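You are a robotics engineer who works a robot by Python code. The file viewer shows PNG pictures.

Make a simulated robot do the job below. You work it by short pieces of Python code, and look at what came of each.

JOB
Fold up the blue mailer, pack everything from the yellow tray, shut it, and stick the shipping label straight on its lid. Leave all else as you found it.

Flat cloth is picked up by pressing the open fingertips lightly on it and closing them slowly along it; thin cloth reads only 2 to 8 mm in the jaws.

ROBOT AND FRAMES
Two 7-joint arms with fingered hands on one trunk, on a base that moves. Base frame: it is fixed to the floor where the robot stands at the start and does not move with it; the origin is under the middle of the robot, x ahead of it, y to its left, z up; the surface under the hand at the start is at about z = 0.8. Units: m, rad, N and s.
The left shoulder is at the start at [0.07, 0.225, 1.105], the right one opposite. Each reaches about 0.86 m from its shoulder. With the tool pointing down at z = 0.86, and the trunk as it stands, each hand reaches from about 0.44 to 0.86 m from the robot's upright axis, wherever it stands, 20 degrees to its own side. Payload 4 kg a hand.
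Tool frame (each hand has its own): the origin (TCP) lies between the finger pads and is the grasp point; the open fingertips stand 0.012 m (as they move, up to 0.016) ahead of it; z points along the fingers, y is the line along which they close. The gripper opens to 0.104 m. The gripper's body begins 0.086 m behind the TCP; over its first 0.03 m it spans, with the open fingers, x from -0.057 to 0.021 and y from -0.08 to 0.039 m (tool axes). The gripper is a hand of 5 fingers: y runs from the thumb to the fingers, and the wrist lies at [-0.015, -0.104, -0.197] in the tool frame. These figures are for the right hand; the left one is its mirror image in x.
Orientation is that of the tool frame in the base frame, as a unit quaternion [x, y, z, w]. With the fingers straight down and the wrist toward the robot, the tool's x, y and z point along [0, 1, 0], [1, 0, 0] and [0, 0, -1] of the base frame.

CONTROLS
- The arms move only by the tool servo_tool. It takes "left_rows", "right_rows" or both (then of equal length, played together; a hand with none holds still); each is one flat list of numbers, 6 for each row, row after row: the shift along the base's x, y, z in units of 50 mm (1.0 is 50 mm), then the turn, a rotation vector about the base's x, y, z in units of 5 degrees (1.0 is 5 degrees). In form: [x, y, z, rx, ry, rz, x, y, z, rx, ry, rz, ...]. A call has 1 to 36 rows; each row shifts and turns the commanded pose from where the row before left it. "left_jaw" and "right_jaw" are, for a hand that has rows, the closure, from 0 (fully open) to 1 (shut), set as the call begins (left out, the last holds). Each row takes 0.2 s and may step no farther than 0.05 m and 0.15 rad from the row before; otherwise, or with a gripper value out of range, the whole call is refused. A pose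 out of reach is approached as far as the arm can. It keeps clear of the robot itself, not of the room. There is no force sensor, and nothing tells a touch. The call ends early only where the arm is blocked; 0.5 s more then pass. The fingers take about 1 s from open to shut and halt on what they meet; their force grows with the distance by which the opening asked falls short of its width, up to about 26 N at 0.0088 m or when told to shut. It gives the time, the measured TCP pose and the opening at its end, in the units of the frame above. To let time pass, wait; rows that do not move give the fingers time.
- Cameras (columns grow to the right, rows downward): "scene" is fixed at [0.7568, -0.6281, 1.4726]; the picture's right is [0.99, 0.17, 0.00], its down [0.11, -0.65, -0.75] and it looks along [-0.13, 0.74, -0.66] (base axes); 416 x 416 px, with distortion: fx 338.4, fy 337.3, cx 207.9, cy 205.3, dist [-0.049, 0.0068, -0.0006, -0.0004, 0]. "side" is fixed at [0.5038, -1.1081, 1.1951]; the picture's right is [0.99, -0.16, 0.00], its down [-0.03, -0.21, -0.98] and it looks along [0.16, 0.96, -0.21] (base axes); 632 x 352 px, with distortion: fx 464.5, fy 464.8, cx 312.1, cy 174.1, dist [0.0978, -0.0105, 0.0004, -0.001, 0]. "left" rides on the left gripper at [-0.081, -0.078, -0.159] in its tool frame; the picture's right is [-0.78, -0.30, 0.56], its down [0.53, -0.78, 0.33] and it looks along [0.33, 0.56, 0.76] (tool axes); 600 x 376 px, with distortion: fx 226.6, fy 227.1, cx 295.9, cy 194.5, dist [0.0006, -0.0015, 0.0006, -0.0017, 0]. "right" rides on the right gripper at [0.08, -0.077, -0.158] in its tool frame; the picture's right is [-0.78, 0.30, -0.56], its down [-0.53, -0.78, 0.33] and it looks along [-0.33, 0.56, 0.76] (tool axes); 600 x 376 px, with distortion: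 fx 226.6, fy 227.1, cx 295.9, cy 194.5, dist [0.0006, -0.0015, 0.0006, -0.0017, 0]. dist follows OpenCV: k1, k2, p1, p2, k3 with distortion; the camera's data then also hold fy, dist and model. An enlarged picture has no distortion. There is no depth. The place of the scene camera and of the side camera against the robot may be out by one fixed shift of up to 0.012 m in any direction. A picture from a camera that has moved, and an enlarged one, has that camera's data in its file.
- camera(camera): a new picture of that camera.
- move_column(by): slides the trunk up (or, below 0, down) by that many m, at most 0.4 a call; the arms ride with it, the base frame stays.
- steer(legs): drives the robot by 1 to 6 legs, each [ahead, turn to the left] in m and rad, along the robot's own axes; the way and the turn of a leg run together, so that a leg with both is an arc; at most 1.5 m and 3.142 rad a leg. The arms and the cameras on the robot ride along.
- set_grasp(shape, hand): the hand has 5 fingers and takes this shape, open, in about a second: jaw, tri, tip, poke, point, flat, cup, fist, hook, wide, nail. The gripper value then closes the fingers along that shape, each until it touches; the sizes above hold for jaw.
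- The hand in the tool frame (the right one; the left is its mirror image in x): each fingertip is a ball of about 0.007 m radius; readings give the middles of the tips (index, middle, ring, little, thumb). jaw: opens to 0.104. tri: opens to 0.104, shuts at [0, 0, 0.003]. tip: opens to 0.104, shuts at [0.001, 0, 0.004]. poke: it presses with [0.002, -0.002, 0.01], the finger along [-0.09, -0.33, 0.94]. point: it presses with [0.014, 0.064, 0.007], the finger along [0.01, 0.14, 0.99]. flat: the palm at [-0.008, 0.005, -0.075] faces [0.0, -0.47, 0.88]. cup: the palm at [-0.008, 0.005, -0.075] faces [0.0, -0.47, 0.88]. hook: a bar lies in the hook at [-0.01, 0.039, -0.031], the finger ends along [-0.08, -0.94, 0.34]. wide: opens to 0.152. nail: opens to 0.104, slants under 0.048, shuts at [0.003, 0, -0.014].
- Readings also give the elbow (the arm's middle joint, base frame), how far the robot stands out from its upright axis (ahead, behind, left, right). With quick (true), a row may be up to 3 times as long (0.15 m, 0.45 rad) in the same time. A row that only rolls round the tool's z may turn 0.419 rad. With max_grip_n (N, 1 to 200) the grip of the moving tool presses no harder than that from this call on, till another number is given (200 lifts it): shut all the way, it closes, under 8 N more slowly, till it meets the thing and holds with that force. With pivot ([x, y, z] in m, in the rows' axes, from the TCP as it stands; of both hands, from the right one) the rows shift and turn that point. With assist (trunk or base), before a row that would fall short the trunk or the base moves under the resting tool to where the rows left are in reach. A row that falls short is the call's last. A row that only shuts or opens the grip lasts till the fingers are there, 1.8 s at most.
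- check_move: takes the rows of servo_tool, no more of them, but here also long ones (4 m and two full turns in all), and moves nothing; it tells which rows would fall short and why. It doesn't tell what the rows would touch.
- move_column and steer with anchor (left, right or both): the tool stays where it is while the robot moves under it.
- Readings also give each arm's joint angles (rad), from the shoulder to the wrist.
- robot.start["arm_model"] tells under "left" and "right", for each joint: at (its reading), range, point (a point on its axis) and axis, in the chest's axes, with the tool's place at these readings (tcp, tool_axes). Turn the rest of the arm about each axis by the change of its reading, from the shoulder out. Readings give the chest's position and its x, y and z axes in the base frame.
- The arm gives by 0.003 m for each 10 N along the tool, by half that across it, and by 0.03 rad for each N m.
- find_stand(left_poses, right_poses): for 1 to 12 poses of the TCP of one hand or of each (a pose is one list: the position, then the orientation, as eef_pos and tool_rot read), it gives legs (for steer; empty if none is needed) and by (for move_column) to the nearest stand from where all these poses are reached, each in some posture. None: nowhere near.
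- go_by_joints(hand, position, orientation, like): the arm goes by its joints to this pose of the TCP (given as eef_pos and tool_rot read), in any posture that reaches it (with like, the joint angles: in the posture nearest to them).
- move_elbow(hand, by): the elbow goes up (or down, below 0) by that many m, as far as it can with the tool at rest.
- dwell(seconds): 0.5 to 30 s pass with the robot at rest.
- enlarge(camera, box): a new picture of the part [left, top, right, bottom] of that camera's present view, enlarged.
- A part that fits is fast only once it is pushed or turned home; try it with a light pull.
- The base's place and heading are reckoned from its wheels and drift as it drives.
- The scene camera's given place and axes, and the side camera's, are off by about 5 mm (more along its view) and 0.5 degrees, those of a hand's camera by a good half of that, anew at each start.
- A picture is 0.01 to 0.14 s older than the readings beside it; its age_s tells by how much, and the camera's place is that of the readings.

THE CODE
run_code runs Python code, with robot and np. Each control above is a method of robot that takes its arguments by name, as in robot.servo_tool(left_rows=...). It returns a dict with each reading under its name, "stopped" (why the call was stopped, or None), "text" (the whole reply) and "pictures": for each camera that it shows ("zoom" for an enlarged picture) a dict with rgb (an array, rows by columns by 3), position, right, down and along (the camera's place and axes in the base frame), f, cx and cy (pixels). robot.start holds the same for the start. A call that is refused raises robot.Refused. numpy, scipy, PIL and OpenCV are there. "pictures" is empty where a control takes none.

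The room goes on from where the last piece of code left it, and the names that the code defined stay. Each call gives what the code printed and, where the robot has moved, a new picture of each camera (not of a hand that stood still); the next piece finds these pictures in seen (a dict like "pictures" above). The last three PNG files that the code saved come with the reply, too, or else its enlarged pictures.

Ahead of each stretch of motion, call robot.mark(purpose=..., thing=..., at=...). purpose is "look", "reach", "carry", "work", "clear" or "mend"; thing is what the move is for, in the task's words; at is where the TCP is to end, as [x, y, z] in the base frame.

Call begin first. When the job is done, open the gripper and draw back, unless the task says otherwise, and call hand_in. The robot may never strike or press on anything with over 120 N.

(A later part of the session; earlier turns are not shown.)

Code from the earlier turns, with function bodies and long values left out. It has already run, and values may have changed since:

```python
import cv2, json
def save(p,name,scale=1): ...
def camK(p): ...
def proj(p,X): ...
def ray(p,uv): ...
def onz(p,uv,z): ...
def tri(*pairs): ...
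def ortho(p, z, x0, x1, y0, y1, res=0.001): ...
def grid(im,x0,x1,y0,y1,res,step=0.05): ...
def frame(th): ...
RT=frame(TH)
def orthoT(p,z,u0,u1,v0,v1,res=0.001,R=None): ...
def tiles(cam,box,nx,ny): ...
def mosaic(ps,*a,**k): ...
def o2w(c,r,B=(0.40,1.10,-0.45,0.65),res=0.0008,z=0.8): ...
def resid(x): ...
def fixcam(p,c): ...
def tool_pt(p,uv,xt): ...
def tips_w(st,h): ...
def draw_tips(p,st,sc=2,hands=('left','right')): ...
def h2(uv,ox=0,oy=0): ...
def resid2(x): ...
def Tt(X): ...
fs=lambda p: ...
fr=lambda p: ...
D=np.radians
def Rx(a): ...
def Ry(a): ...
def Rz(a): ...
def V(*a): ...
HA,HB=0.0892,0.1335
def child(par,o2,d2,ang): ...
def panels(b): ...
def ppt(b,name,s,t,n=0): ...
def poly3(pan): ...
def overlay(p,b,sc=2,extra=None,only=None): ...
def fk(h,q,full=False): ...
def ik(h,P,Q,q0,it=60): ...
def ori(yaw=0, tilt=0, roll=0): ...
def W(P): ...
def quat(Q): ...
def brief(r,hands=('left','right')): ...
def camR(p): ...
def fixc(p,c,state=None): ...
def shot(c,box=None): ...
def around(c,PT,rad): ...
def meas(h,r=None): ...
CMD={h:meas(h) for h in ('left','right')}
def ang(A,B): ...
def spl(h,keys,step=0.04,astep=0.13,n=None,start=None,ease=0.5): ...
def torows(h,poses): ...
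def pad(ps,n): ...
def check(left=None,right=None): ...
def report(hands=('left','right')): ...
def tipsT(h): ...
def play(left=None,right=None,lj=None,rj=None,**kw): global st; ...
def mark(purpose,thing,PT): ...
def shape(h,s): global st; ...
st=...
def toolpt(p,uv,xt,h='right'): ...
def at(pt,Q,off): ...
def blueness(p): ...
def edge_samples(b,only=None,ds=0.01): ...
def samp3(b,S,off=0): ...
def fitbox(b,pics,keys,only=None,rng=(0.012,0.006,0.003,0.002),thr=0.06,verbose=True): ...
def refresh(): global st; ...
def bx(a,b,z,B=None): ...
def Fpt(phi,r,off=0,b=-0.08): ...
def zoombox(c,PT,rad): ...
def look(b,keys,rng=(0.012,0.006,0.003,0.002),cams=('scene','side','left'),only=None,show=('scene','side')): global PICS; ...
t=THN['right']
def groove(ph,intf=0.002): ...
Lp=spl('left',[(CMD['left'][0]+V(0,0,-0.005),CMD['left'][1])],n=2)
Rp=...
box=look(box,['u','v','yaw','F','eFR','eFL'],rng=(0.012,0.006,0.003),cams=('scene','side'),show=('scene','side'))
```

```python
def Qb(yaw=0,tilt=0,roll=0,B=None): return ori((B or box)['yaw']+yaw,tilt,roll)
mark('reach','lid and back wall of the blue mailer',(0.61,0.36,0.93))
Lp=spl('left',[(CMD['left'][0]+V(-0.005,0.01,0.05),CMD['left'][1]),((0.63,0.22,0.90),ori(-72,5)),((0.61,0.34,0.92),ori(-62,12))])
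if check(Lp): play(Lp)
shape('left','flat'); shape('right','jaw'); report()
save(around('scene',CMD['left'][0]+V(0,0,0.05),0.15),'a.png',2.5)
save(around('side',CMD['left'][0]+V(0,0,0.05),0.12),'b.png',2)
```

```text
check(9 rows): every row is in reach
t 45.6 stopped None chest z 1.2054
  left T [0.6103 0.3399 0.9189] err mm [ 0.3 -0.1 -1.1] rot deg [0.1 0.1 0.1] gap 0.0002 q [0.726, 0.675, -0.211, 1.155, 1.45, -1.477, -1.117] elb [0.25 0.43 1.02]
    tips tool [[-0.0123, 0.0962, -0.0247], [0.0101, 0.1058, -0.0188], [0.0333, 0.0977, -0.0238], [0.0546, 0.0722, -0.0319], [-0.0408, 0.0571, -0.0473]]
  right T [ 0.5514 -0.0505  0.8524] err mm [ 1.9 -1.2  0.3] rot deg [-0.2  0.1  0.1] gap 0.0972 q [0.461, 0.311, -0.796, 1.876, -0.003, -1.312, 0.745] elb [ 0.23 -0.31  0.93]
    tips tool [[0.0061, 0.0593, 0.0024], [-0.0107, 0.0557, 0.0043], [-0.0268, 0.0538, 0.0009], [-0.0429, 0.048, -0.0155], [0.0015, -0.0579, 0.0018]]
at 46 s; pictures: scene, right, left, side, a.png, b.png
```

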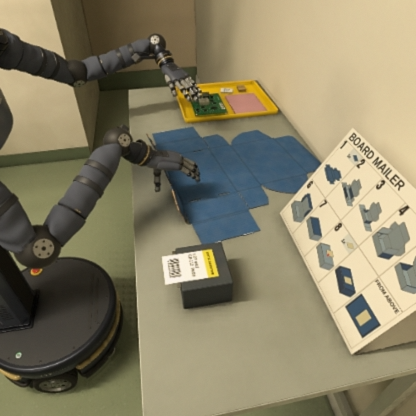

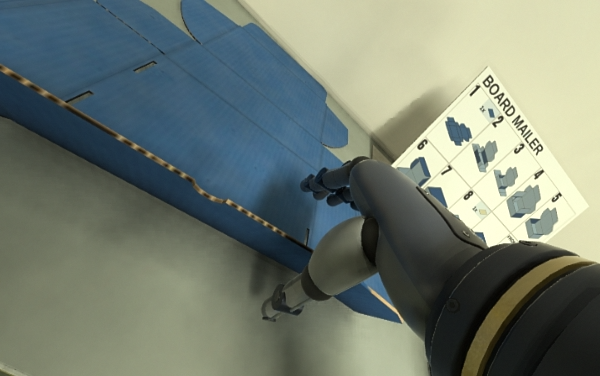

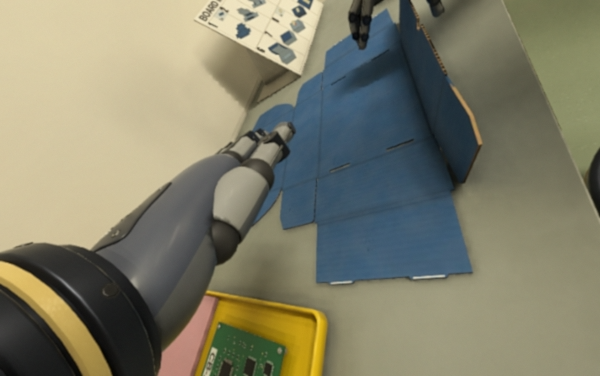

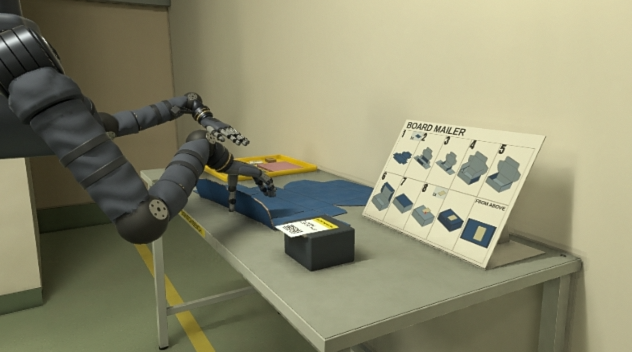

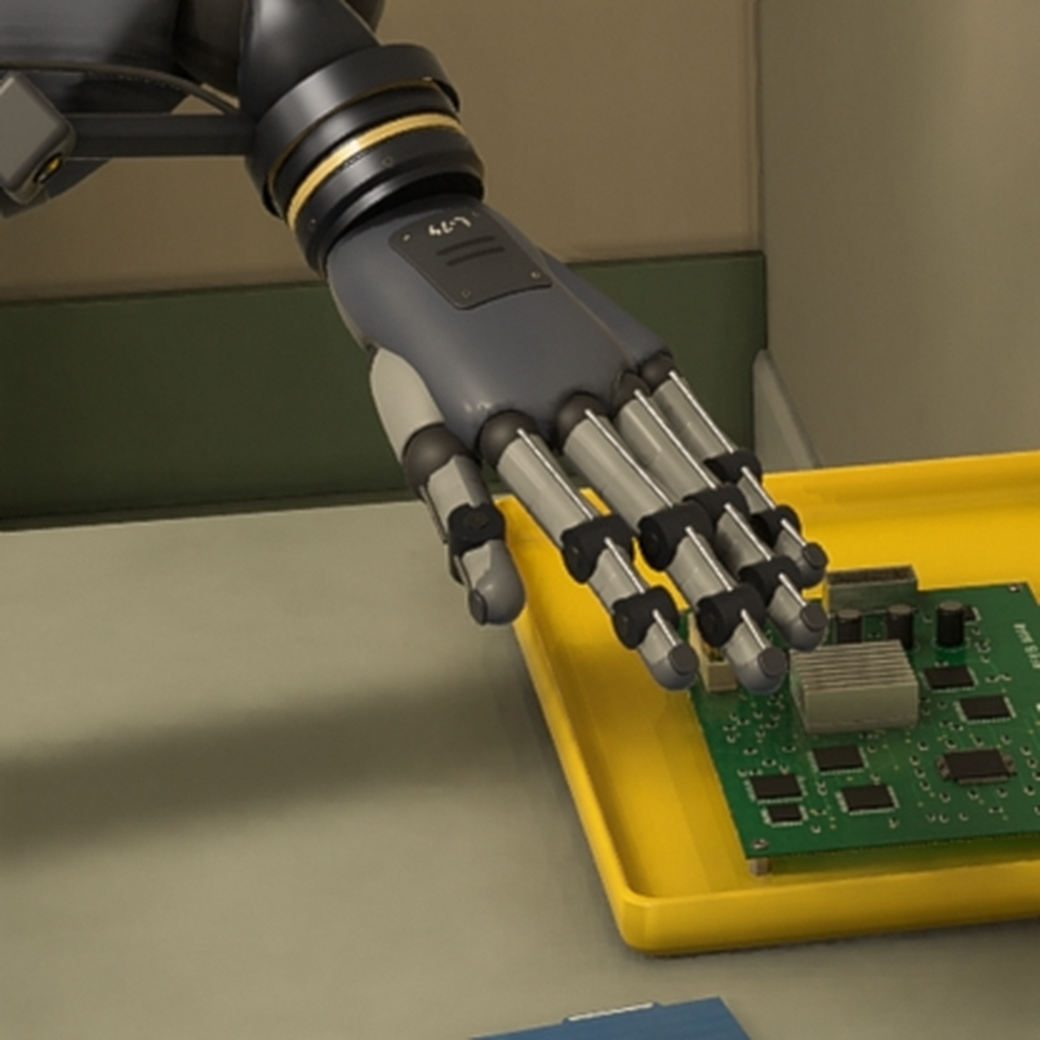

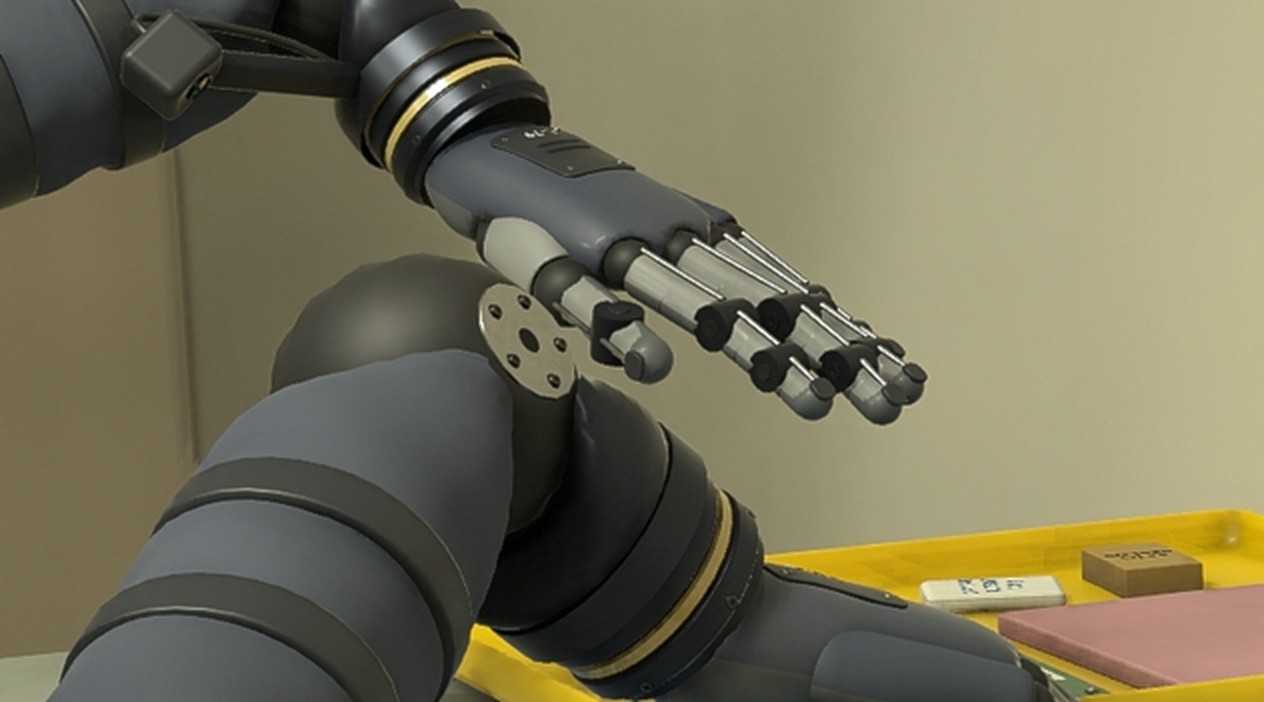

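```python
from scipy.optimize import brentq
MCP=np.array([(0.014,0.028,-0.083),(-0.008,0.032,-0.083),(-0.028,0.029,-0.085),(-0.044,0.021,-0.084)]); FL=[(0.046,0.025,0.020),(0.050,0.028,0.021),(0.047,0.026,0.020),(0.040,0.021,0.018)]
TB=V(0.004,-0.030,-0.087); TLn=(0.036,0.034,0.022)
def chain(base,tip,L,side,ratio=0.75):
    d=tip-base; n=np.linalg.norm(d); e=d/n; w=side-e*(side@e); w/=np.linalg.norm(w)
    def pts(th):
        a=np.cumsum([0,-th,-th*ratio]); return np.cumsum(np.c_[np.cos(a),np.sin(a)]*np.array(L)[:,None],0)
    th=0 if n>=sum(L) else brentq(lambda th:np.linalg.norm(pts(th)[-1])-n,0,2.2) if np.linalg.norm(pts(2.2)[-1])<n else 2.2
    p=pts(th); a=np.arctan2(p[-1,1],p[-1,0]); R2=np.array([[np.cos(a),np.sin(a)],[-np.sin(a),np.cos(a)]]); p=p@R2.T*(n/np.linalg.norm(p[-1]))
    return [base]+[base+e*q[0]+w*q[1] for q in p]
def capsules(h,tips,nail=False):
    m=V(-1,1,1) if h=='left' else V(1,1,1); T=np.array(tips)*m; C=[]
    for x_ in (0.008,-0.015,-0.040): C.append(('palm',V(x_,-0.045,-0.113),V(x_,0.020,-0.085),0.013))
    for a in np.arange(0,6.28,0.785):
        o=0.024*(np.cos(a)*V(1,0,0)+np.sin(a)*V(0,0.8,-0.6)); C.append(('ring',V(-0.015,-0.056,-0.133)+o,V(-0.015,-0.075,-0.158)+o,0.009))
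    C+=[('wrist',V(-0.015,-0.104,-0.197),V(-0.015,-0.104,-0.1971),0.043),('cam',V(0.087,-0.085,-0.170),V(0.087,-0.085,-0.1701),0.022),('camarm',V(0.015,-0.075,-0.155),V(0.08,-0.08,-0.165),0.008)]
    for i,nm in enumerate(('idx','mid','ring_f','lit')):
        p=chain(MCP[i],T[i],FL[i],V(0,1,-0.2) if T[i][1]>0.0 or T[i][2]>-0.04 else V(0,0.5,1))
        for j in range(3): C.append((nm+str(j),p[j],p[j+1],(0.009,0.008,0.007)[j]))
    if nail: p=[TB,V(0.003,T[4][1]*0.5-0.029,-0.050),T[4]+V(0,-0.021,-0.0025),T[4]]
    else: p=chain(TB,T[4],TLn,V(0.5,-1,0.2),1.0)
    for j in range(3): C.append(('th'+str(j),p[j],p[j+1],(0.013,0.009,0.0075)[j]))
    nm=[];S=[];Rr=[]
    for n,a,b,r in C:
        k=max(2,int(np.linalg.norm(b-a)/0.005)+1)
        for s in np.linspace(0,1,k): nm.append(n);S.append((a+(b-a)*s)*m);Rr.append(r)
    return np.array(nm),np.array(S),np.array(Rr)
def polydist(q,P2):
    a=q; b=np.roll(q,-1,0); ab=b-a; t=np.clip(((P2[:,None]-a)*ab).sum(-1)/(ab*ab).sum(-1),0,1); d=np.linalg.norm(P2[:,None]-a-t[...,None]*ab,axis=-1).min(1)
    cr=ab[:,0]*(P2[:,None,1]-a[:,1])-ab[:,1]*(P2[:,None,0]-a[:,0]); return np.where((cr>=0).all(1)|(cr<=0).all(1),0,d)
OBST={'disp':(V(0.514,-0.445,0.8),V(0.628,-0.322,0.876)),'label':(V(0.484,-0.422,0.872),V(0.6,-0.346,0.877)),'tray':(V(0.635,0.395,0.8),V(1.05,0.745,0.838)),'table':(V(0.416,-0.8,0.76),V(1.07,0.77,0.8)),'wall':(V(1.063,-2,0),V(1.5,2,2))}
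def card_d(X):
    n=V(-0.88,0,0.47); o=V(0.832,-0.19,0.8); e=V(0.47,0,0.88); d=X-o
    return np.sqrt(np.maximum(0,d@n)**2+np.maximum(0,d[:,1])**2+np.maximum(0,d@e-0.33)**2)
def clear(hc_,pose,b,lim=0.01,skip=(),arm=None):
    nm,S,Rr=hc_; X=pose[0]+S@pose[1].T; out=[]
    if arm is not None:
        s=np.linspace(0,1,12)[:,None]; X=np.vstack([X,arm[1]+(arm[0]-arm[1])*s]); nm=np.r_[nm,['fore']*12]; Rr=np.r_[Rr,np.linspace(0.043,0.058,12)]
    def note(n,d):
        seen_=set()
        for i in np.argsort(d):
            if d[i]>lim or len(seen_)>=2: break
            if nm[i] not in seen_: seen_.add(nm[i]); out.append('%s/%s %.0f'%(n,nm[i],d[i]*1000))
    for n,((o,e1,e2,nn),q) in panels(b).items():
        if n in skip: continue
        Y=X-o; note(n,np.hypot(polydist(q,np.c_[Y@e1,Y@e2]),Y@nn)-Rr-0.0015)
    for n,(lo,hi) in OBST.items():
        if n not in skip: note(n,np.linalg.norm(np.maximum(0,np.maximum(lo-X,X-hi)),axis=1)-Rr)
    note('card',card_d(X)-Rr)
    return out
def chestT(): return RT.T@np.array(st['chest position']),RT.T@np.array(st['chest axes']).T
def armik(h,pose,q0=None,dz=0,du=0):
    c,Rc=chestT(); c=c+V(du,0,dz); q,e1,e2,pts=ik(h,Rc.T@(pose[0]-c),Rc.T@pose[1],q0 if q0 is not None else st[h+'_joint angles'],80)
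    return q,e1,(c+Rc@pts[3],c+Rc@pts[5])
def hand_d(hcA,pA,hcB,pB):
    XA=pA[0]+hcA[1]@pA[1].T; XB=pB[0]+hcB[1]@pB[1].T; d=np.linalg.norm(XA[:,None]-XB,axis=-1)-hcA[2][:,None]-hcB[2]; i,j=np.unravel_index(d.argmin(),d.shape); return '%s/%s %.0f'%(hcA[0][i],hcB[0][j],d.min()*1000)
JAWO=np.array([[0.006,0.059,0.003],[-0.011,0.059,0.004],[-0.028,0.06,0],[-0.043,0.057,-0.019],[0,-0.06,0.002]]); JAWS=np.array([[0.006,0.007,0.004],[-0.011,0.007,0.004],[-0.027,0.008,0],[-0.042,0.01,-0.012],[0,-0.008,0.003]])
def jawcaps(h,c): return capsules(h,(JAWO+(JAWS-JAWO)*c)*(V(-1,1,1) if h=='left' else 1))
LF=capsules('left',st['left_fingertips']); TFL=np.array(st['left_fingertips'][4])
def tipped(b,th):
    c=dict(b); p=bx(-HA,0,0.8015,b)+Rz(D(b['yaw']))@V(HA*np.cos(D(th)),0,HA*np.sin(D(th))); c.update(u=p[0],v=p[1],z=p[2],pitch=-th,B=-5,L=-3); return c
def Bpt(b,phi,r,off,bb):
    a=D(phi); return bx(HA+r*np.cos(a)+off*np.sin(a),bb,0.8015+r*np.sin(a)-off*np.cos(a),b)
bp=dict(box); bp.update(u=0.55,v=0.045,yaw=8.6)
bt=tipped(bp,26); bt['F']=61
for name,b_,pt,Q in [('wait flat',bp,bx(0.175,0.27,0.86,bp),Qb(-72,20,B=bp)),('wait tipped',bt,bx(0.175,0.27,0.86,bp),Qb(-72,20,B=bp)),('mid',bt,bx(0.175,0.18,0.86,bp),Qb(-75,25,B=bp)),('in',bt,bx(0.175,0.095,0.865,bp),Qb(-78,28,B=bp))]+[('sweep%d'%p,{**bp,'B':p,'L':l},Bpt(bp,p+l*0.2,0.107,0.009,0.095),Qb(-80,ti,B=bp)) for p,l,ti in ((40,3,30),(60,6,28),(90,8,25),(120,0,22),(145,-25,20))]:
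    pose=at(pt,Q,TFL)
    for dz in (0,-0.06):
        q,e,arm=armik('left',pose,dz=dz); print(name,dz,'err %.3f'%e,np.round(q,2),'elb',np.round(arm[0],2),'wr',np.round(arm[1],2))
    print('     ',clear(LF,pose,b_,arm=arm))
```

```text
wait flat 0 err 0.066 [ 1.13  0.46 -0.25  0.03  1.45 -1.41 -1.91] elb [0.35 0.37 1.1 ] wr [0.59 0.51 0.97]
wait flat -0.06 err 0.045 [ 1.22  0.48 -0.26  0.03  1.42 -1.45 -1.83] elb [0.35 0.37 1.06] wr [0.61 0.52 0.96]
      []
wait tipped 0 err 0.066 [ 1.13  0.46 -0.25  0.03  1.45 -1.41 -1.91] elb [0.35 0.37 1.1 ] wr [0.59 0.51 0.97]
wait tipped -0.06 err 0.045 [ 1.22  0.48 -0.26  0.03  1.42 -1.45 -1.83] elb [0.35 0.37 1.06] wr [0.61 0.52 0.96]
      []
mid 0 err 0.058 [ 1.12  0.34 -0.23  0.03  1.51 -1.35 -1.91] elb [0.36 0.33 1.09] wr [0.62 0.44 0.95]
mid -0.06 err 0.035 [ 1.2   0.36 -0.25  0.03  1.48 -1.39 -1.84] elb [0.37 0.34 1.05] wr [0.63 0.45 0.94]
      []
in 0 err 0.057 [ 1.12  0.22 -0.24  0.03  1.54 -1.29 -1.91] elb [0.37 0.29 1.08] wr [0.64 0.36 0.94]
in -0.06 err 0.034 [ 1.2   0.23 -0.25  0.03  1.51 -1.33 -1.83] elb [0.38 0.3  1.05] wr [0.66 0.37 0.93]
      []
sweep40 0 err 0.068 [ 1.11  0.22 -0.23  0.03  1.55 -1.33 -1.93] elb [0.37 0.29 1.08] wr [0.64 0.36 0.94]
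sweep40 -0.06 err 0.045 [ 1.2   0.23 -0.25  0.03  1.53 -1.37 -1.85] elb [0.38 0.3  1.05] wr [0.66 0.37 0.93]
      ['L/th2 0', 'L/idx0 3', 'dL/palm -1', 'dL/idx0 -0']
sweep60 0 err 0.029 [ 1.15  0.23 -0.24  0.03  1.52 -1.34 -1.89] elb [0.37 0.3  1.09] wr [0.64 0.37 0.96]
sweep60 -0.06 err 0.007 [ 1.22  0.25 -0.22  0.07  1.47 -1.38 -1.79] elb [0.38 0.3  1.05] wr [0.66 0.38 0.95]
      ['L/th2 0', 'L/th1 4', 'dL/th1 4', 'dL/th2 6']
sweep90 0 err 0.000 [ 0.81  0.38 -0.33  0.76  1.57 -1.32 -1.48] elb [0.31 0.34 1.01] wr [0.62 0.37 0.98]
sweep90 -0.06 err 0.000 [ 0.84  0.45 -0.37  0.94  1.61 -1.34 -1.31] elb [0.31 0.36 0.96] wr [0.62 0.37 0.98]
      ['L/th2 0', 'L/th1 3', 'dL/th1 4', 'dL/th2 5']
sweep120 0 err 0.000 [ 0.61  0.49 -0.36  1.13  1.57 -1.26 -1.3 ] elb [0.26 0.37 0.98] wr [0.57 0.36 0.98]
sweep120 -0.06 err 0.000 [ 0.67  0.56 -0.39  1.26  1.6  -1.28 -1.15] elb [0.26 0.39 0.93] wr [0.57 0.36 0.98]
      ['L/th2 -0', 'L/th1 3', 'dL/th1 4', 'dL/th2 5']
sweep145 0 err 0.000 [ 0.51  0.52 -0.36  1.26  1.55 -1.22 -1.26] elb [0.23 0.38 0.96] wr [0.54 0.35 0.96]
sweep145 -0.06 err 0.000 [ 0.56  0.6  -0.39  1.39  1.58 -1.24 -1.1 ] elb [0.23 0.4  0.92] wr [0.54 0.35 0.96]
      ['L/th2 -2', 'L/th1 2', 'dL/th1 2', 'dL/th2 4']
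at 46 s; pictures: none, as the robot has not moved
```

```python
def FptB(b,phi,r,off,bb):
    a=D(phi); return bx(-HA-r*np.cos(a)-off*np.sin(a),bb,0.8015+r*np.sin(a)-off*np.cos(a),b)
bp=dict(box); bp.update(u=0.558,v=0.035,yaw=21)
bt=tipped(bp,26); bt['F']=61
RS=jawcaps('right',1); TJ=V(0,0,0.003)
for name,b_,pt,Q in [('wait flat',bp,bx(0.17,0.275,0.86,bp),Qb(-72,20,B=bp)),('wait tipped',bt,bx(0.17,0.275,0.86,bp),Qb(-72,20,B=bp)),('mid',bt,bx(0.17,0.18,0.86,bp),Qb(-75,25,B=bp)),('in',bt,bx(0.17,0.095,0.87,bp),Qb(-78,28,B=bp))]+[('sweep%d'%p,{**bp,'B':p,'L':l},Bpt(bp,p+l*0.2,0.107,0.009,0.095),Qb(-80,ti,B=bp)) for p,l,ti in ((45,3,30),(60,6,28),(90,8,25),(120,0,22),(145,-25,20))]:
    pose=at(pt,Q,TFL)
    for dz in (-0.05,0):
        q,e,arm=armik('left',pose,dz=dz); print(name,dz,'err %.3f'%e,np.round(q,2),'elb',np.round(arm[0],2),'wr',np.round(arm[1],2))
    print('     ',clear(LF,pose,b_,arm=arm))
    if name.startswith('sweep'):
        pR=at(bx(-0.04,0.03,0.81,bp),Qb(0,0,B=bp),TJ); print('      R hold',clear(RS,pR,b_,skip=('floor','table')),hand_d(LF,pose,RS,pR))
for name,b_,pose in [('pinch',box,at(FptB(box,75,0.058,0,-0.04),Qb(0,25),TJ)),('pulled',bp,at(FptB(bp,75,0.058,0,-0.04),Qb(0,25,B=bp),TJ)),('tipped',bt,at(FptB(bp,35,0.058,0,-0.04),Qb(0,40,B=bp),TJ)),('hold',bp,at(bx(-0.04,0.03,0.81,bp),Qb(0,0,B=bp),TJ))]:
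    q,e,arm=armik('right',pose,dz=-0.03); print(name,'err %.3f'%e,np.round(q,2),'elb',np.round(arm[0],2),'wr',np.round(arm[1],2),clear(RS,pose,b_,arm=arm))
```

```text
wait flat -0.05 err 0.000 [ 0.67  0.67 -0.12  0.83  1.56 -1.3  -1.39] elb [0.25 0.43 0.96] wr [0.53 0.55 0.95]
wait flat 0 err 0.000 [ 0.7   0.6  -0.08  0.63  1.52 -1.28 -1.56] elb [0.26 0.41 1.01] wr [0.53 0.55 0.95]
      ['tray/lit2 6']
wait tipped -0.05 err 0.000 [ 0.67  0.67 -0.12  0.83  1.56 -1.3  -1.39] elb [0.25 0.43 0.96] wr [0.53 0.55 0.95]
wait tipped 0 err 0.000 [ 0.7   0.6  -0.08  0.63  1.52 -1.28 -1.56] elb [0.26 0.41 1.01] wr [0.53 0.55 0.95]
      ['tray/lit2 6']
mid -0.05 err 0.000 [ 0.72  0.5  -0.14  0.82  1.52 -1.23 -1.4 ] elb [0.28 0.38 0.95] wr [0.57 0.47 0.93]
mid 0 err 0.000 [ 0.76  0.44 -0.09  0.59  1.5  -1.22 -1.59] elb [0.29 0.36 1.  ] wr [0.57 0.47 0.93]
      []
in -0.05 err 0.000 [ 0.81  0.36 -0.18  0.72  1.49 -1.18 -1.42] elb [0.31 0.34 0.96] wr [0.61 0.39 0.93]
in 0 err 0.000 [ 0.88  0.3  -0.11  0.44  1.47 -1.16 -1.65] elb [0.33 0.32 1.02] wr [0.61 0.39 0.93]
      []
sweep45 -0.05 err 0.000 [ 0.86  0.34 -0.15  0.61  1.51 -1.22 -1.52] elb [0.32 0.33 0.97] wr [0.62 0.4  0.92]
sweep45 0 err 0.001 [ 1.01  0.27 -0.03  0.16  1.45 -1.2  -1.84] elb [0.35 0.31 1.05] wr [0.62 0.4  0.92]
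      ['L/th2 0', 'L/th1 4', 'dL/palm 1', 'dL/idx0 2']
      R hold [] th2/mid0 174
sweep60 -0.05 err 0.000 [ 0.75  0.41 -0.22  0.91  1.52 -1.19 -1.31] elb [0.29 0.35 0.95] wr [0.6  0.39 0.95]
sweep60 0 err 0.000 [ 0.76  0.35 -0.17  0.73  1.51 -1.18 -1.48] elb [0.3  0.34 0.99] wr [0.6  0.39 0.95]
      ['L/th2 0', 'L/th1 4', 'dL/th1 4', 'dL/th2 6']
      R hold [] th2/idx0 152
sweep90 -0.05 err 0.000 [ 0.59  0.52 -0.27  1.3   1.49 -1.15 -1.04] elb [0.25 0.38 0.93] wr [0.55 0.37 0.98]
sweep90 0 err 0.000 [ 0.55  0.46 -0.25  1.19  1.49 -1.12 -1.18] elb [0.24 0.37 0.96] wr [0.55 0.37 0.98]
      ['L/th2 0', 'L/th1 3', 'dL/th1 4', 'dL/th2 5']
      R hold [] th2/idx0 103
sweep120 -0.05 err 0.000 [ 0.45  0.59 -0.29  1.55  1.43 -1.1  -0.88] elb [0.21 0.4  0.91] wr [0.51 0.34 0.98]
sweep120 0 err 0.000 [ 0.4   0.53 -0.28  1.45  1.43 -1.07 -1.02] elb [0.2  0.39 0.95] wr [0.51 0.34 0.98]
      ['L/th2 -0', 'L/th1 3', 'dL/th1 4', 'dL/th2 5']
      R hold [] th2/idx0 59
sweep145 -0.05 err 0.000 [ 0.36  0.61 -0.3   1.65  1.38 -1.07 -0.83] elb [0.18 0.41 0.91] wr [0.48 0.33 0.96]
sweep145 0 err 0.000 [ 0.31  0.55 -0.29  1.54  1.38 -1.03 -0.97] elb [0.18 0.39 0.94] wr [0.48 0.33 0.96]
      ['L/th2 -2', 'L/th1 2', 'dL/th1 2', 'dL/th2 4']
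      R hold ['L/mid0 -9', 'L/ring_f0 -7'] th2/idx0 42
pinch err 0.000 [ 0.38  0.26 -0.88  2.   -0.31 -1.26  0.84] elb [ 0.2  -0.3   0.88] wr [ 0.36 -0.05  0.99] ['F/th2 -1', 'F/idx2 -1']
pulled err 0.000 [ 0.27  0.5  -0.84  2.22 -0.12 -1.11  0.73] elb [ 0.16 -0.37  0.89] wr [ 0.31 -0.12  0.99] ['F/th2 -1', 'F/idx2 -1']
tipped err 0.000 [-0.03  0.57 -0.82  2.2  -0.66 -0.72  1.04] elb [ 0.08 -0.39  0.89] wr [ 0.26 -0.14  0.92] ['F/th1 -3', 'F/mid2 -2']
hold err 0.000 [ 0.72  0.21 -1.09  1.74  0.29 -1.41  0.79] elb [ 0.29 -0.28  0.94] wr [ 0.42 -0.    1.01] ['floor/mid2 -1', 'floor/idx2 -1', 'table/mid2 2', 'table/idx2 2']
at 46 s; pictures: none, as the robot has not moved
```

```python
g=at(FptB(box,75,0.058,0,-0.04),Qb(0,25),TJ)
mark('reach','front wall of the blue mailer',g[0])
Rp=spl('right',[g],n=3)
play(right=Rp,rj=0.6); play(right=[g],rj=1.0); report(('right',))
g2=at(FptB(bp,75,0.058,0,-0.04)+V(0,0,0.0005),Qb(0,25,B=bp),TJ)
mark('carry','blue mailer',g2[0])
Rp=spl('right',[g2],n=7)
if check(right=Rp): play(right=Rp); report(('right',))
b2=dict(bp); box=look(b2,['u','v','yaw','F','eFR','eFL'],rng=(0.02,0.012,0.006,0.003),cams=('scene','side','left'),show=('scene','side','left'))
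```

```text
t 50.0 stopped None chest z 1.2056
  right T [ 0.5291 -0.0105  0.8588] err mm [-0.4 -1.8 -1.4] rot deg [-0.1  0.3 -0.1] gap 0.0002 q [0.351, 0.276, -0.901, 1.941, -0.34, -1.19, 0.888] elb [ 0.19 -0.3   0.91]
    tips tool [[0.0054, 0.0042, 0.0035], [-0.0105, 0.0036, 0.0042], [-0.0279, 0.0032, 0.0018], [-0.0441, 0.0035, -0.0098], [0.0006, -0.01, 0.0036]]
check(7 rows): every row is in reach
t 51.9 stopped None chest z 1.2056
  right T [ 0.474  -0.0404  0.8612] err mm [ 0.2 -0.2  0.5] rot deg [-0.1 -0.  -0.2] gap 0.0002 q [0.265, 0.529, -0.901, 2.159, -0.175, -1.035, 0.813] elb [ 0.16 -0.38  0.92]
    tips tool [[0.0058, 0.0052, 0.0041], [-0.0091, 0.0015, 0.0036], [-0.0265, -0.0012, -0.0007], [-0.0433, 0.0014, -0.013], [0.0019, -0.007, 0.0016]]
{'u': 0.5638, 'v': 0.0384, 'yaw': 18.7, 'F': 71.7, 'eFR': -20.7, 'eFL': -5.4} n 68 med |r| mm 1.22
at 52 s; pictures: scene, right, side, a.png, b.png, c.png
```

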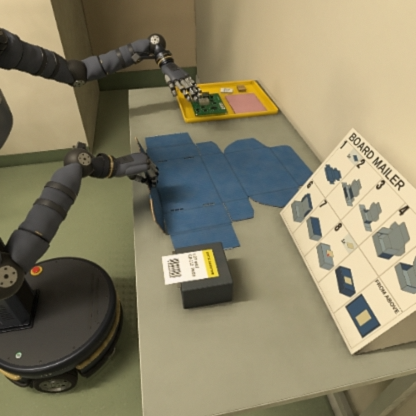

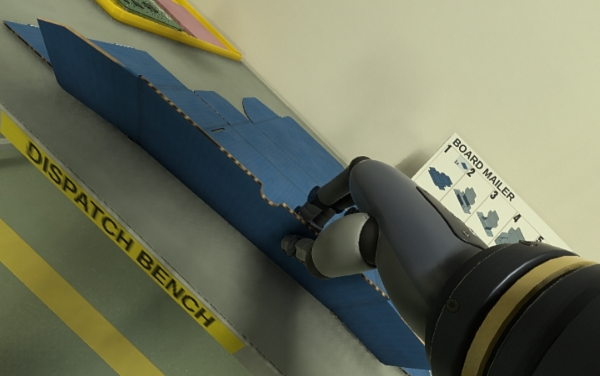

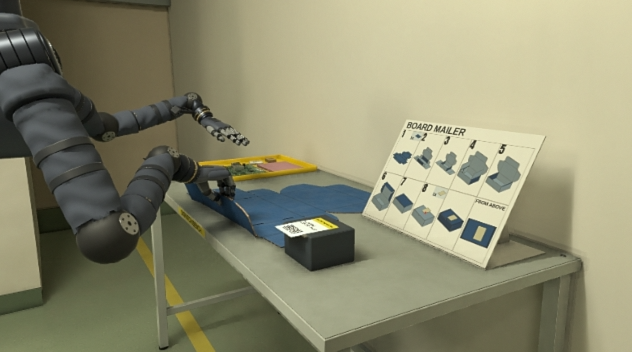

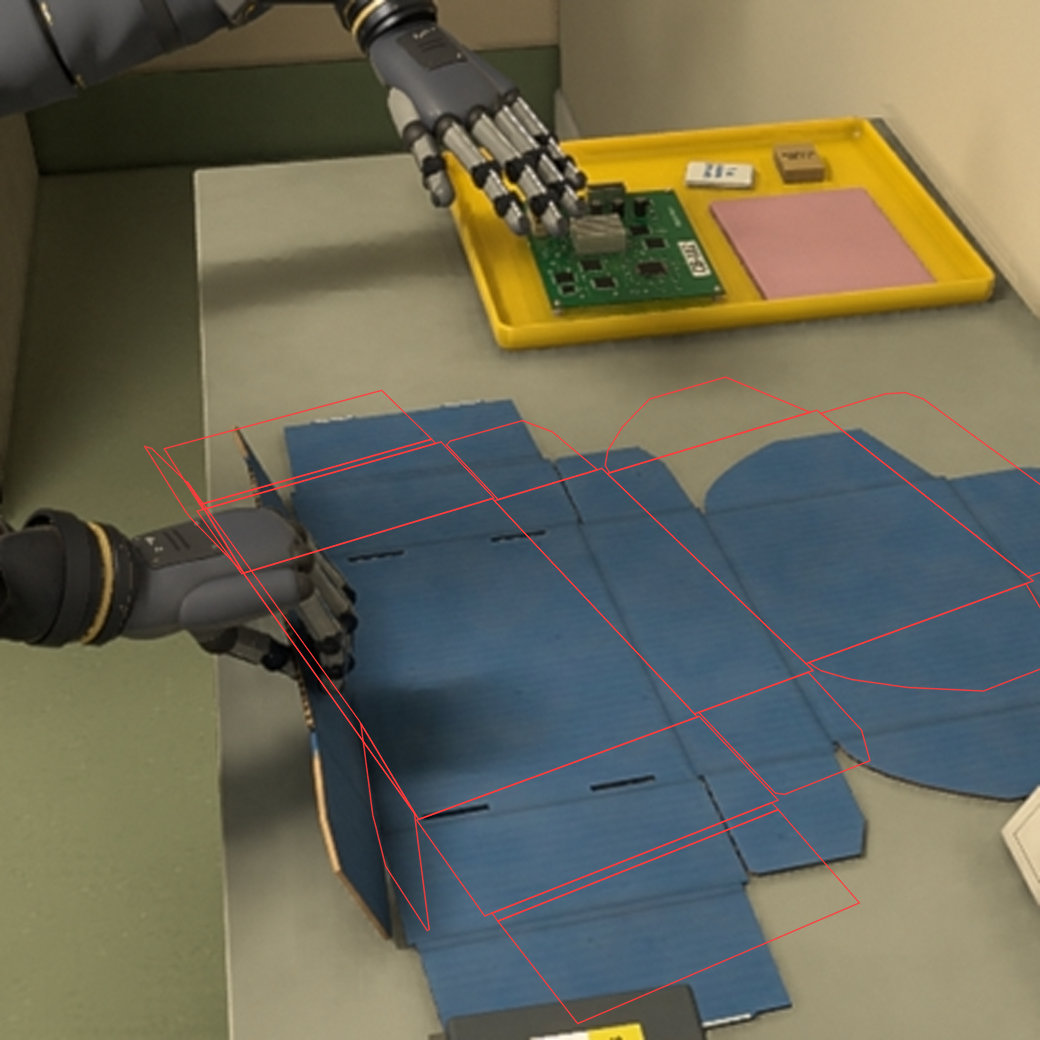

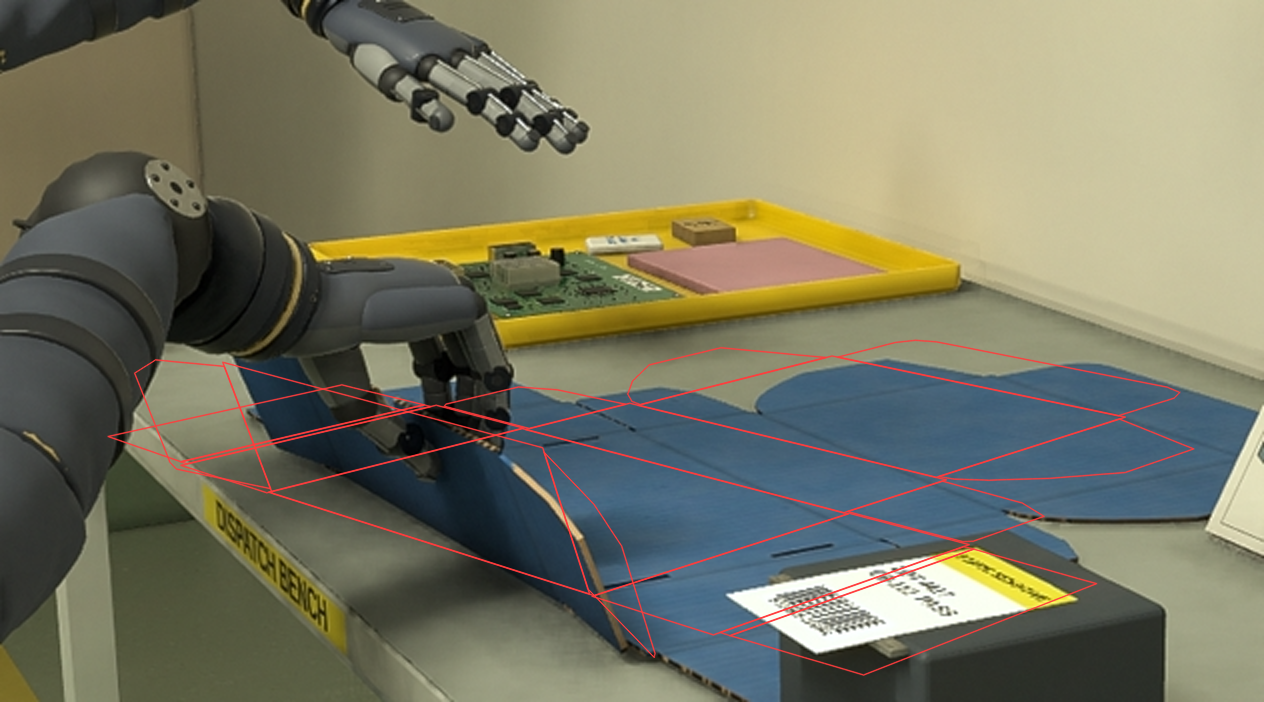

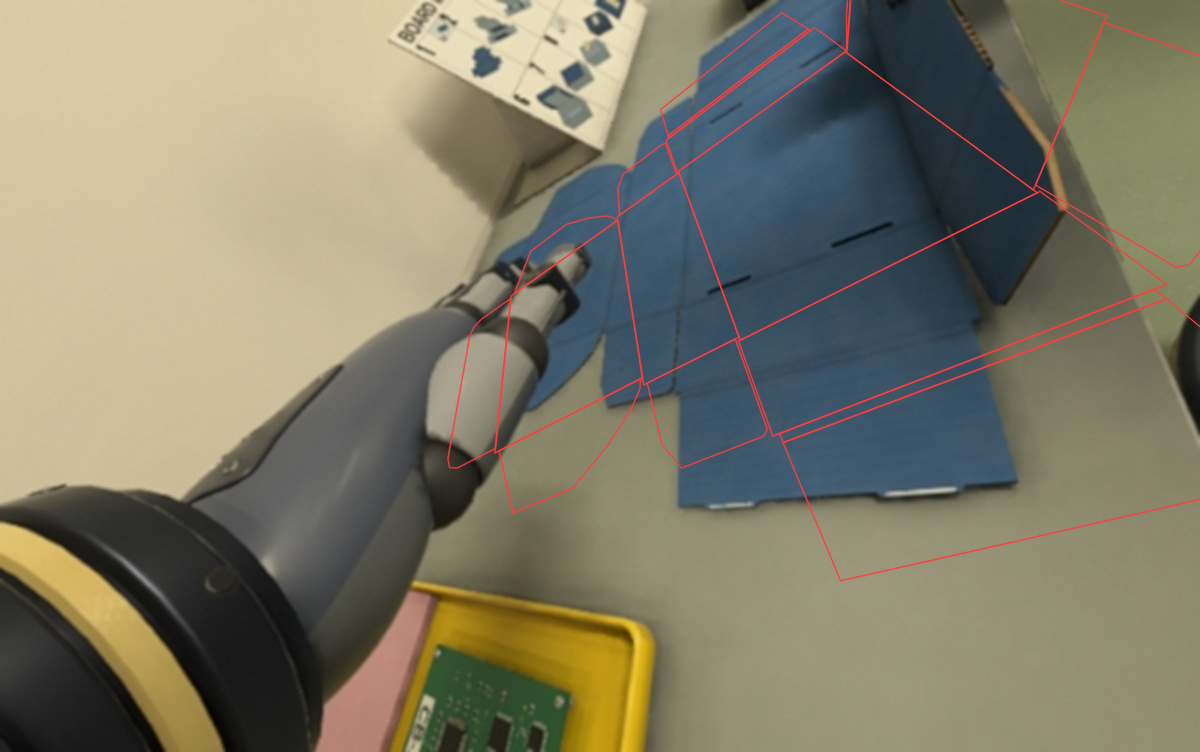

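```python
def silfit(b,pics,keys,scale=0.25,maxfev=600):
    from scipy.optimize import minimize
    ms=[]
    for p in pics:
        m=cv2.resize((blueness(p)>0.11).astype(np.float32),None,fx=scale*2,fy=scale*2,interpolation=cv2.INTER_AREA); ms.append(m)
    sc=np.array([0.01 if k in 'uvz' else 4 if k=='yaw' else 10 for k in keys]); x0=np.array([b.get(k,0) for k in keys],float)
    def f(z):
        c=dict(b); c.update(dict(zip(keys,x0+z*sc))); P=[poly3(pan)@RT.T for pan in panels(c).values()]; e=0
        for p,m in zip(pics,ms):
            im=np.zeros(m.shape,np.uint8)
            for X in P:
                uv=proj(p,X)
                if np.isnan(uv).any() or abs(uv).max()>4000: continue
                cv2.fillPoly(im,[np.round(uv*scale*2*8).astype(np.int32)],255,cv2.LINE_AA,3)
            r=im/255.; e+=((m*(1-r)).sum()+0.3*(r*(1-m)).sum())/m.sum()
        return e
    s=minimize(f,np.zeros(len(keys)),method='Nelder-Mead',options=dict(initial_simplex=np.vstack([np.zeros(len(keys)),np.eye(len(keys))]),maxfev=maxfev,xatol=0.03,fatol=1e-4))
    c=dict(b); c.update(dict(zip(keys,[float(a) for a in x0+s.x*sc]))); print('sil',{k:round(c[k],3) for k in keys},round(s.fun,3)); return c
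box.update(u=0.578,v=0.01,yaw=4,F=72,eFR=-6,eFL=-6)
box=silfit(box,[PICS['scene'],PICS['side']],['u','v','yaw'])
box=look(box,['u','v','yaw','F','eFR','eFL'],rng=(0.008,0.005,0.003),cams=('scene','side','left'),show=('scene','side'))
```

```text
sil {'u': 0.582, 'v': 0.019, 'yaw': 4.574} 0.161
{'u': 0.5801, 'v': 0.0098, 'yaw': 4.7, 'F': 71.7, 'eFR': -7.2, 'eFL': -6.6} n 502 med |r| mm 0.85
at 52 s; pictures: a.png, b.png
```

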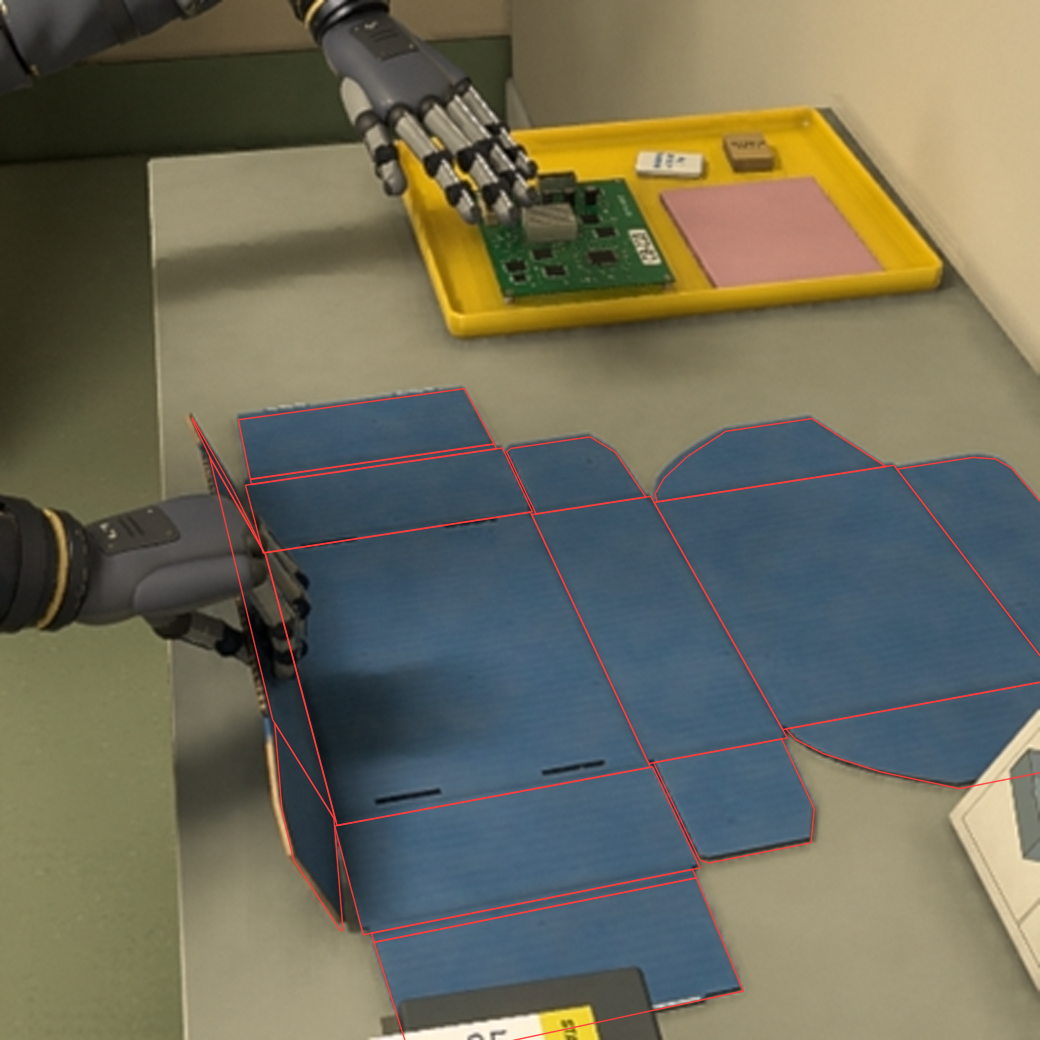

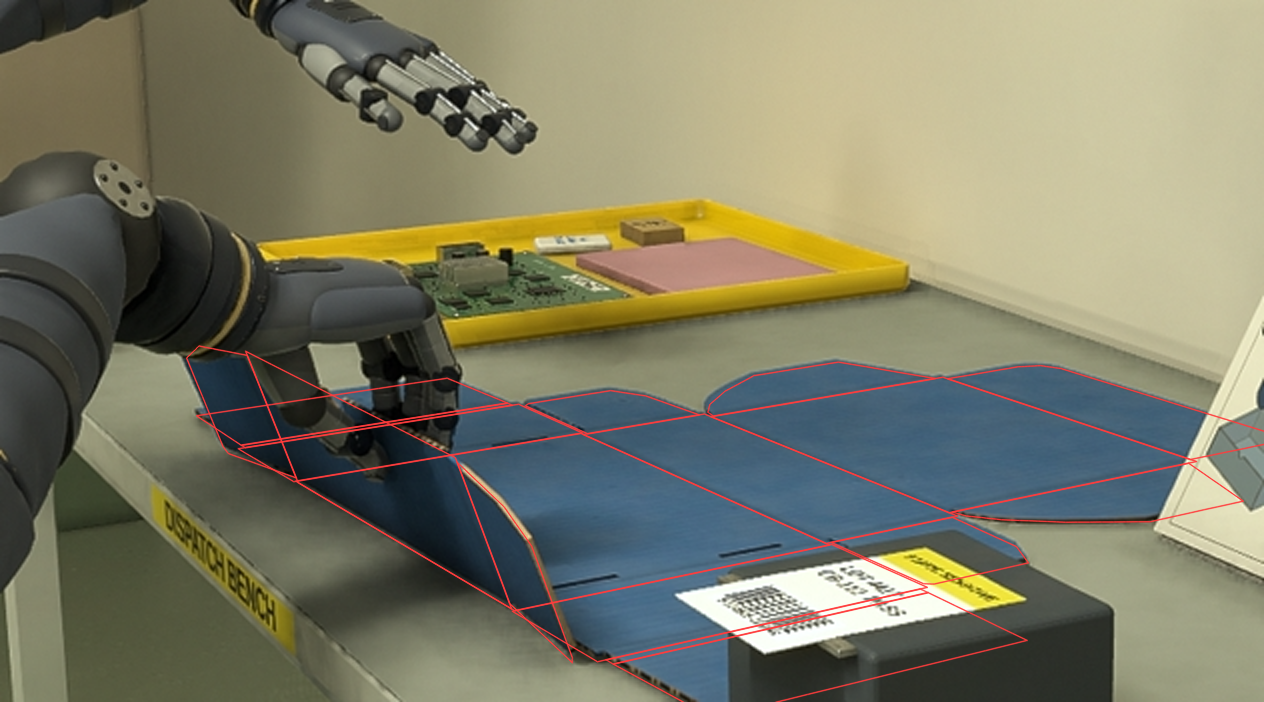

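```python
p0=CMD['right'][0]+CMD['right'][1]@TJ
g3=at(p0+V(0,0.0,0),ori(43,25),TJ)
mark('carry','blue mailer',g3[0])
Rp=spl('right',[g3],n=6)
if check(right=Rp): play(right=Rp); report(('right',))
PICS={k:around(k,V(0.62,0.03,0.88),r_) for k,r_ in (('scene',0.3),('side',0.19))}
b2=dict(box); b2.update(u=0.568,v=0.025,yaw=14)
b2=silfit(b2,list(PICS.values()),['u','v','yaw'])
box=look(b2,['u','v','yaw','F','eFR','eFL'],rng=(0.012,0.008,0.005,0.003),cams=('scene','side','left'),show=('scene','side'))
```

```text
check(6 rows): every row is in reach
t 53.6 stopped None chest z 1.2056
  right T [ 0.4755 -0.0409  0.8612] err mm [ 1.4 -0.4  0.5] rot deg [-0.1  0.2 -0.4] gap 0.0002 q [0.475, 0.757, -1.018, 2.089, 0.295, -0.656, 0.569] elb [ 0.19 -0.44  0.99]
    tips tool [[0.0063, 0.0072, 0.0039], [-0.0106, 0.0005, 0.0027], [-0.0269, -0.003, -0.0017], [-0.0433, 0.0014, -0.013], [0.0036, -0.0067, 0.0027]]
sil {'u': 0.567, 'v': 0.044, 'yaw': 19.013} 0.172
{'u': 0.5635, 'v': 0.0345, 'yaw': 19.4, 'F': 73.3, 'eFR': -7.1, 'eFL': -4.9} n 532 med |r| mm 0.83
at 54 s; pictures: scene, right, side, a.png, b.png
```

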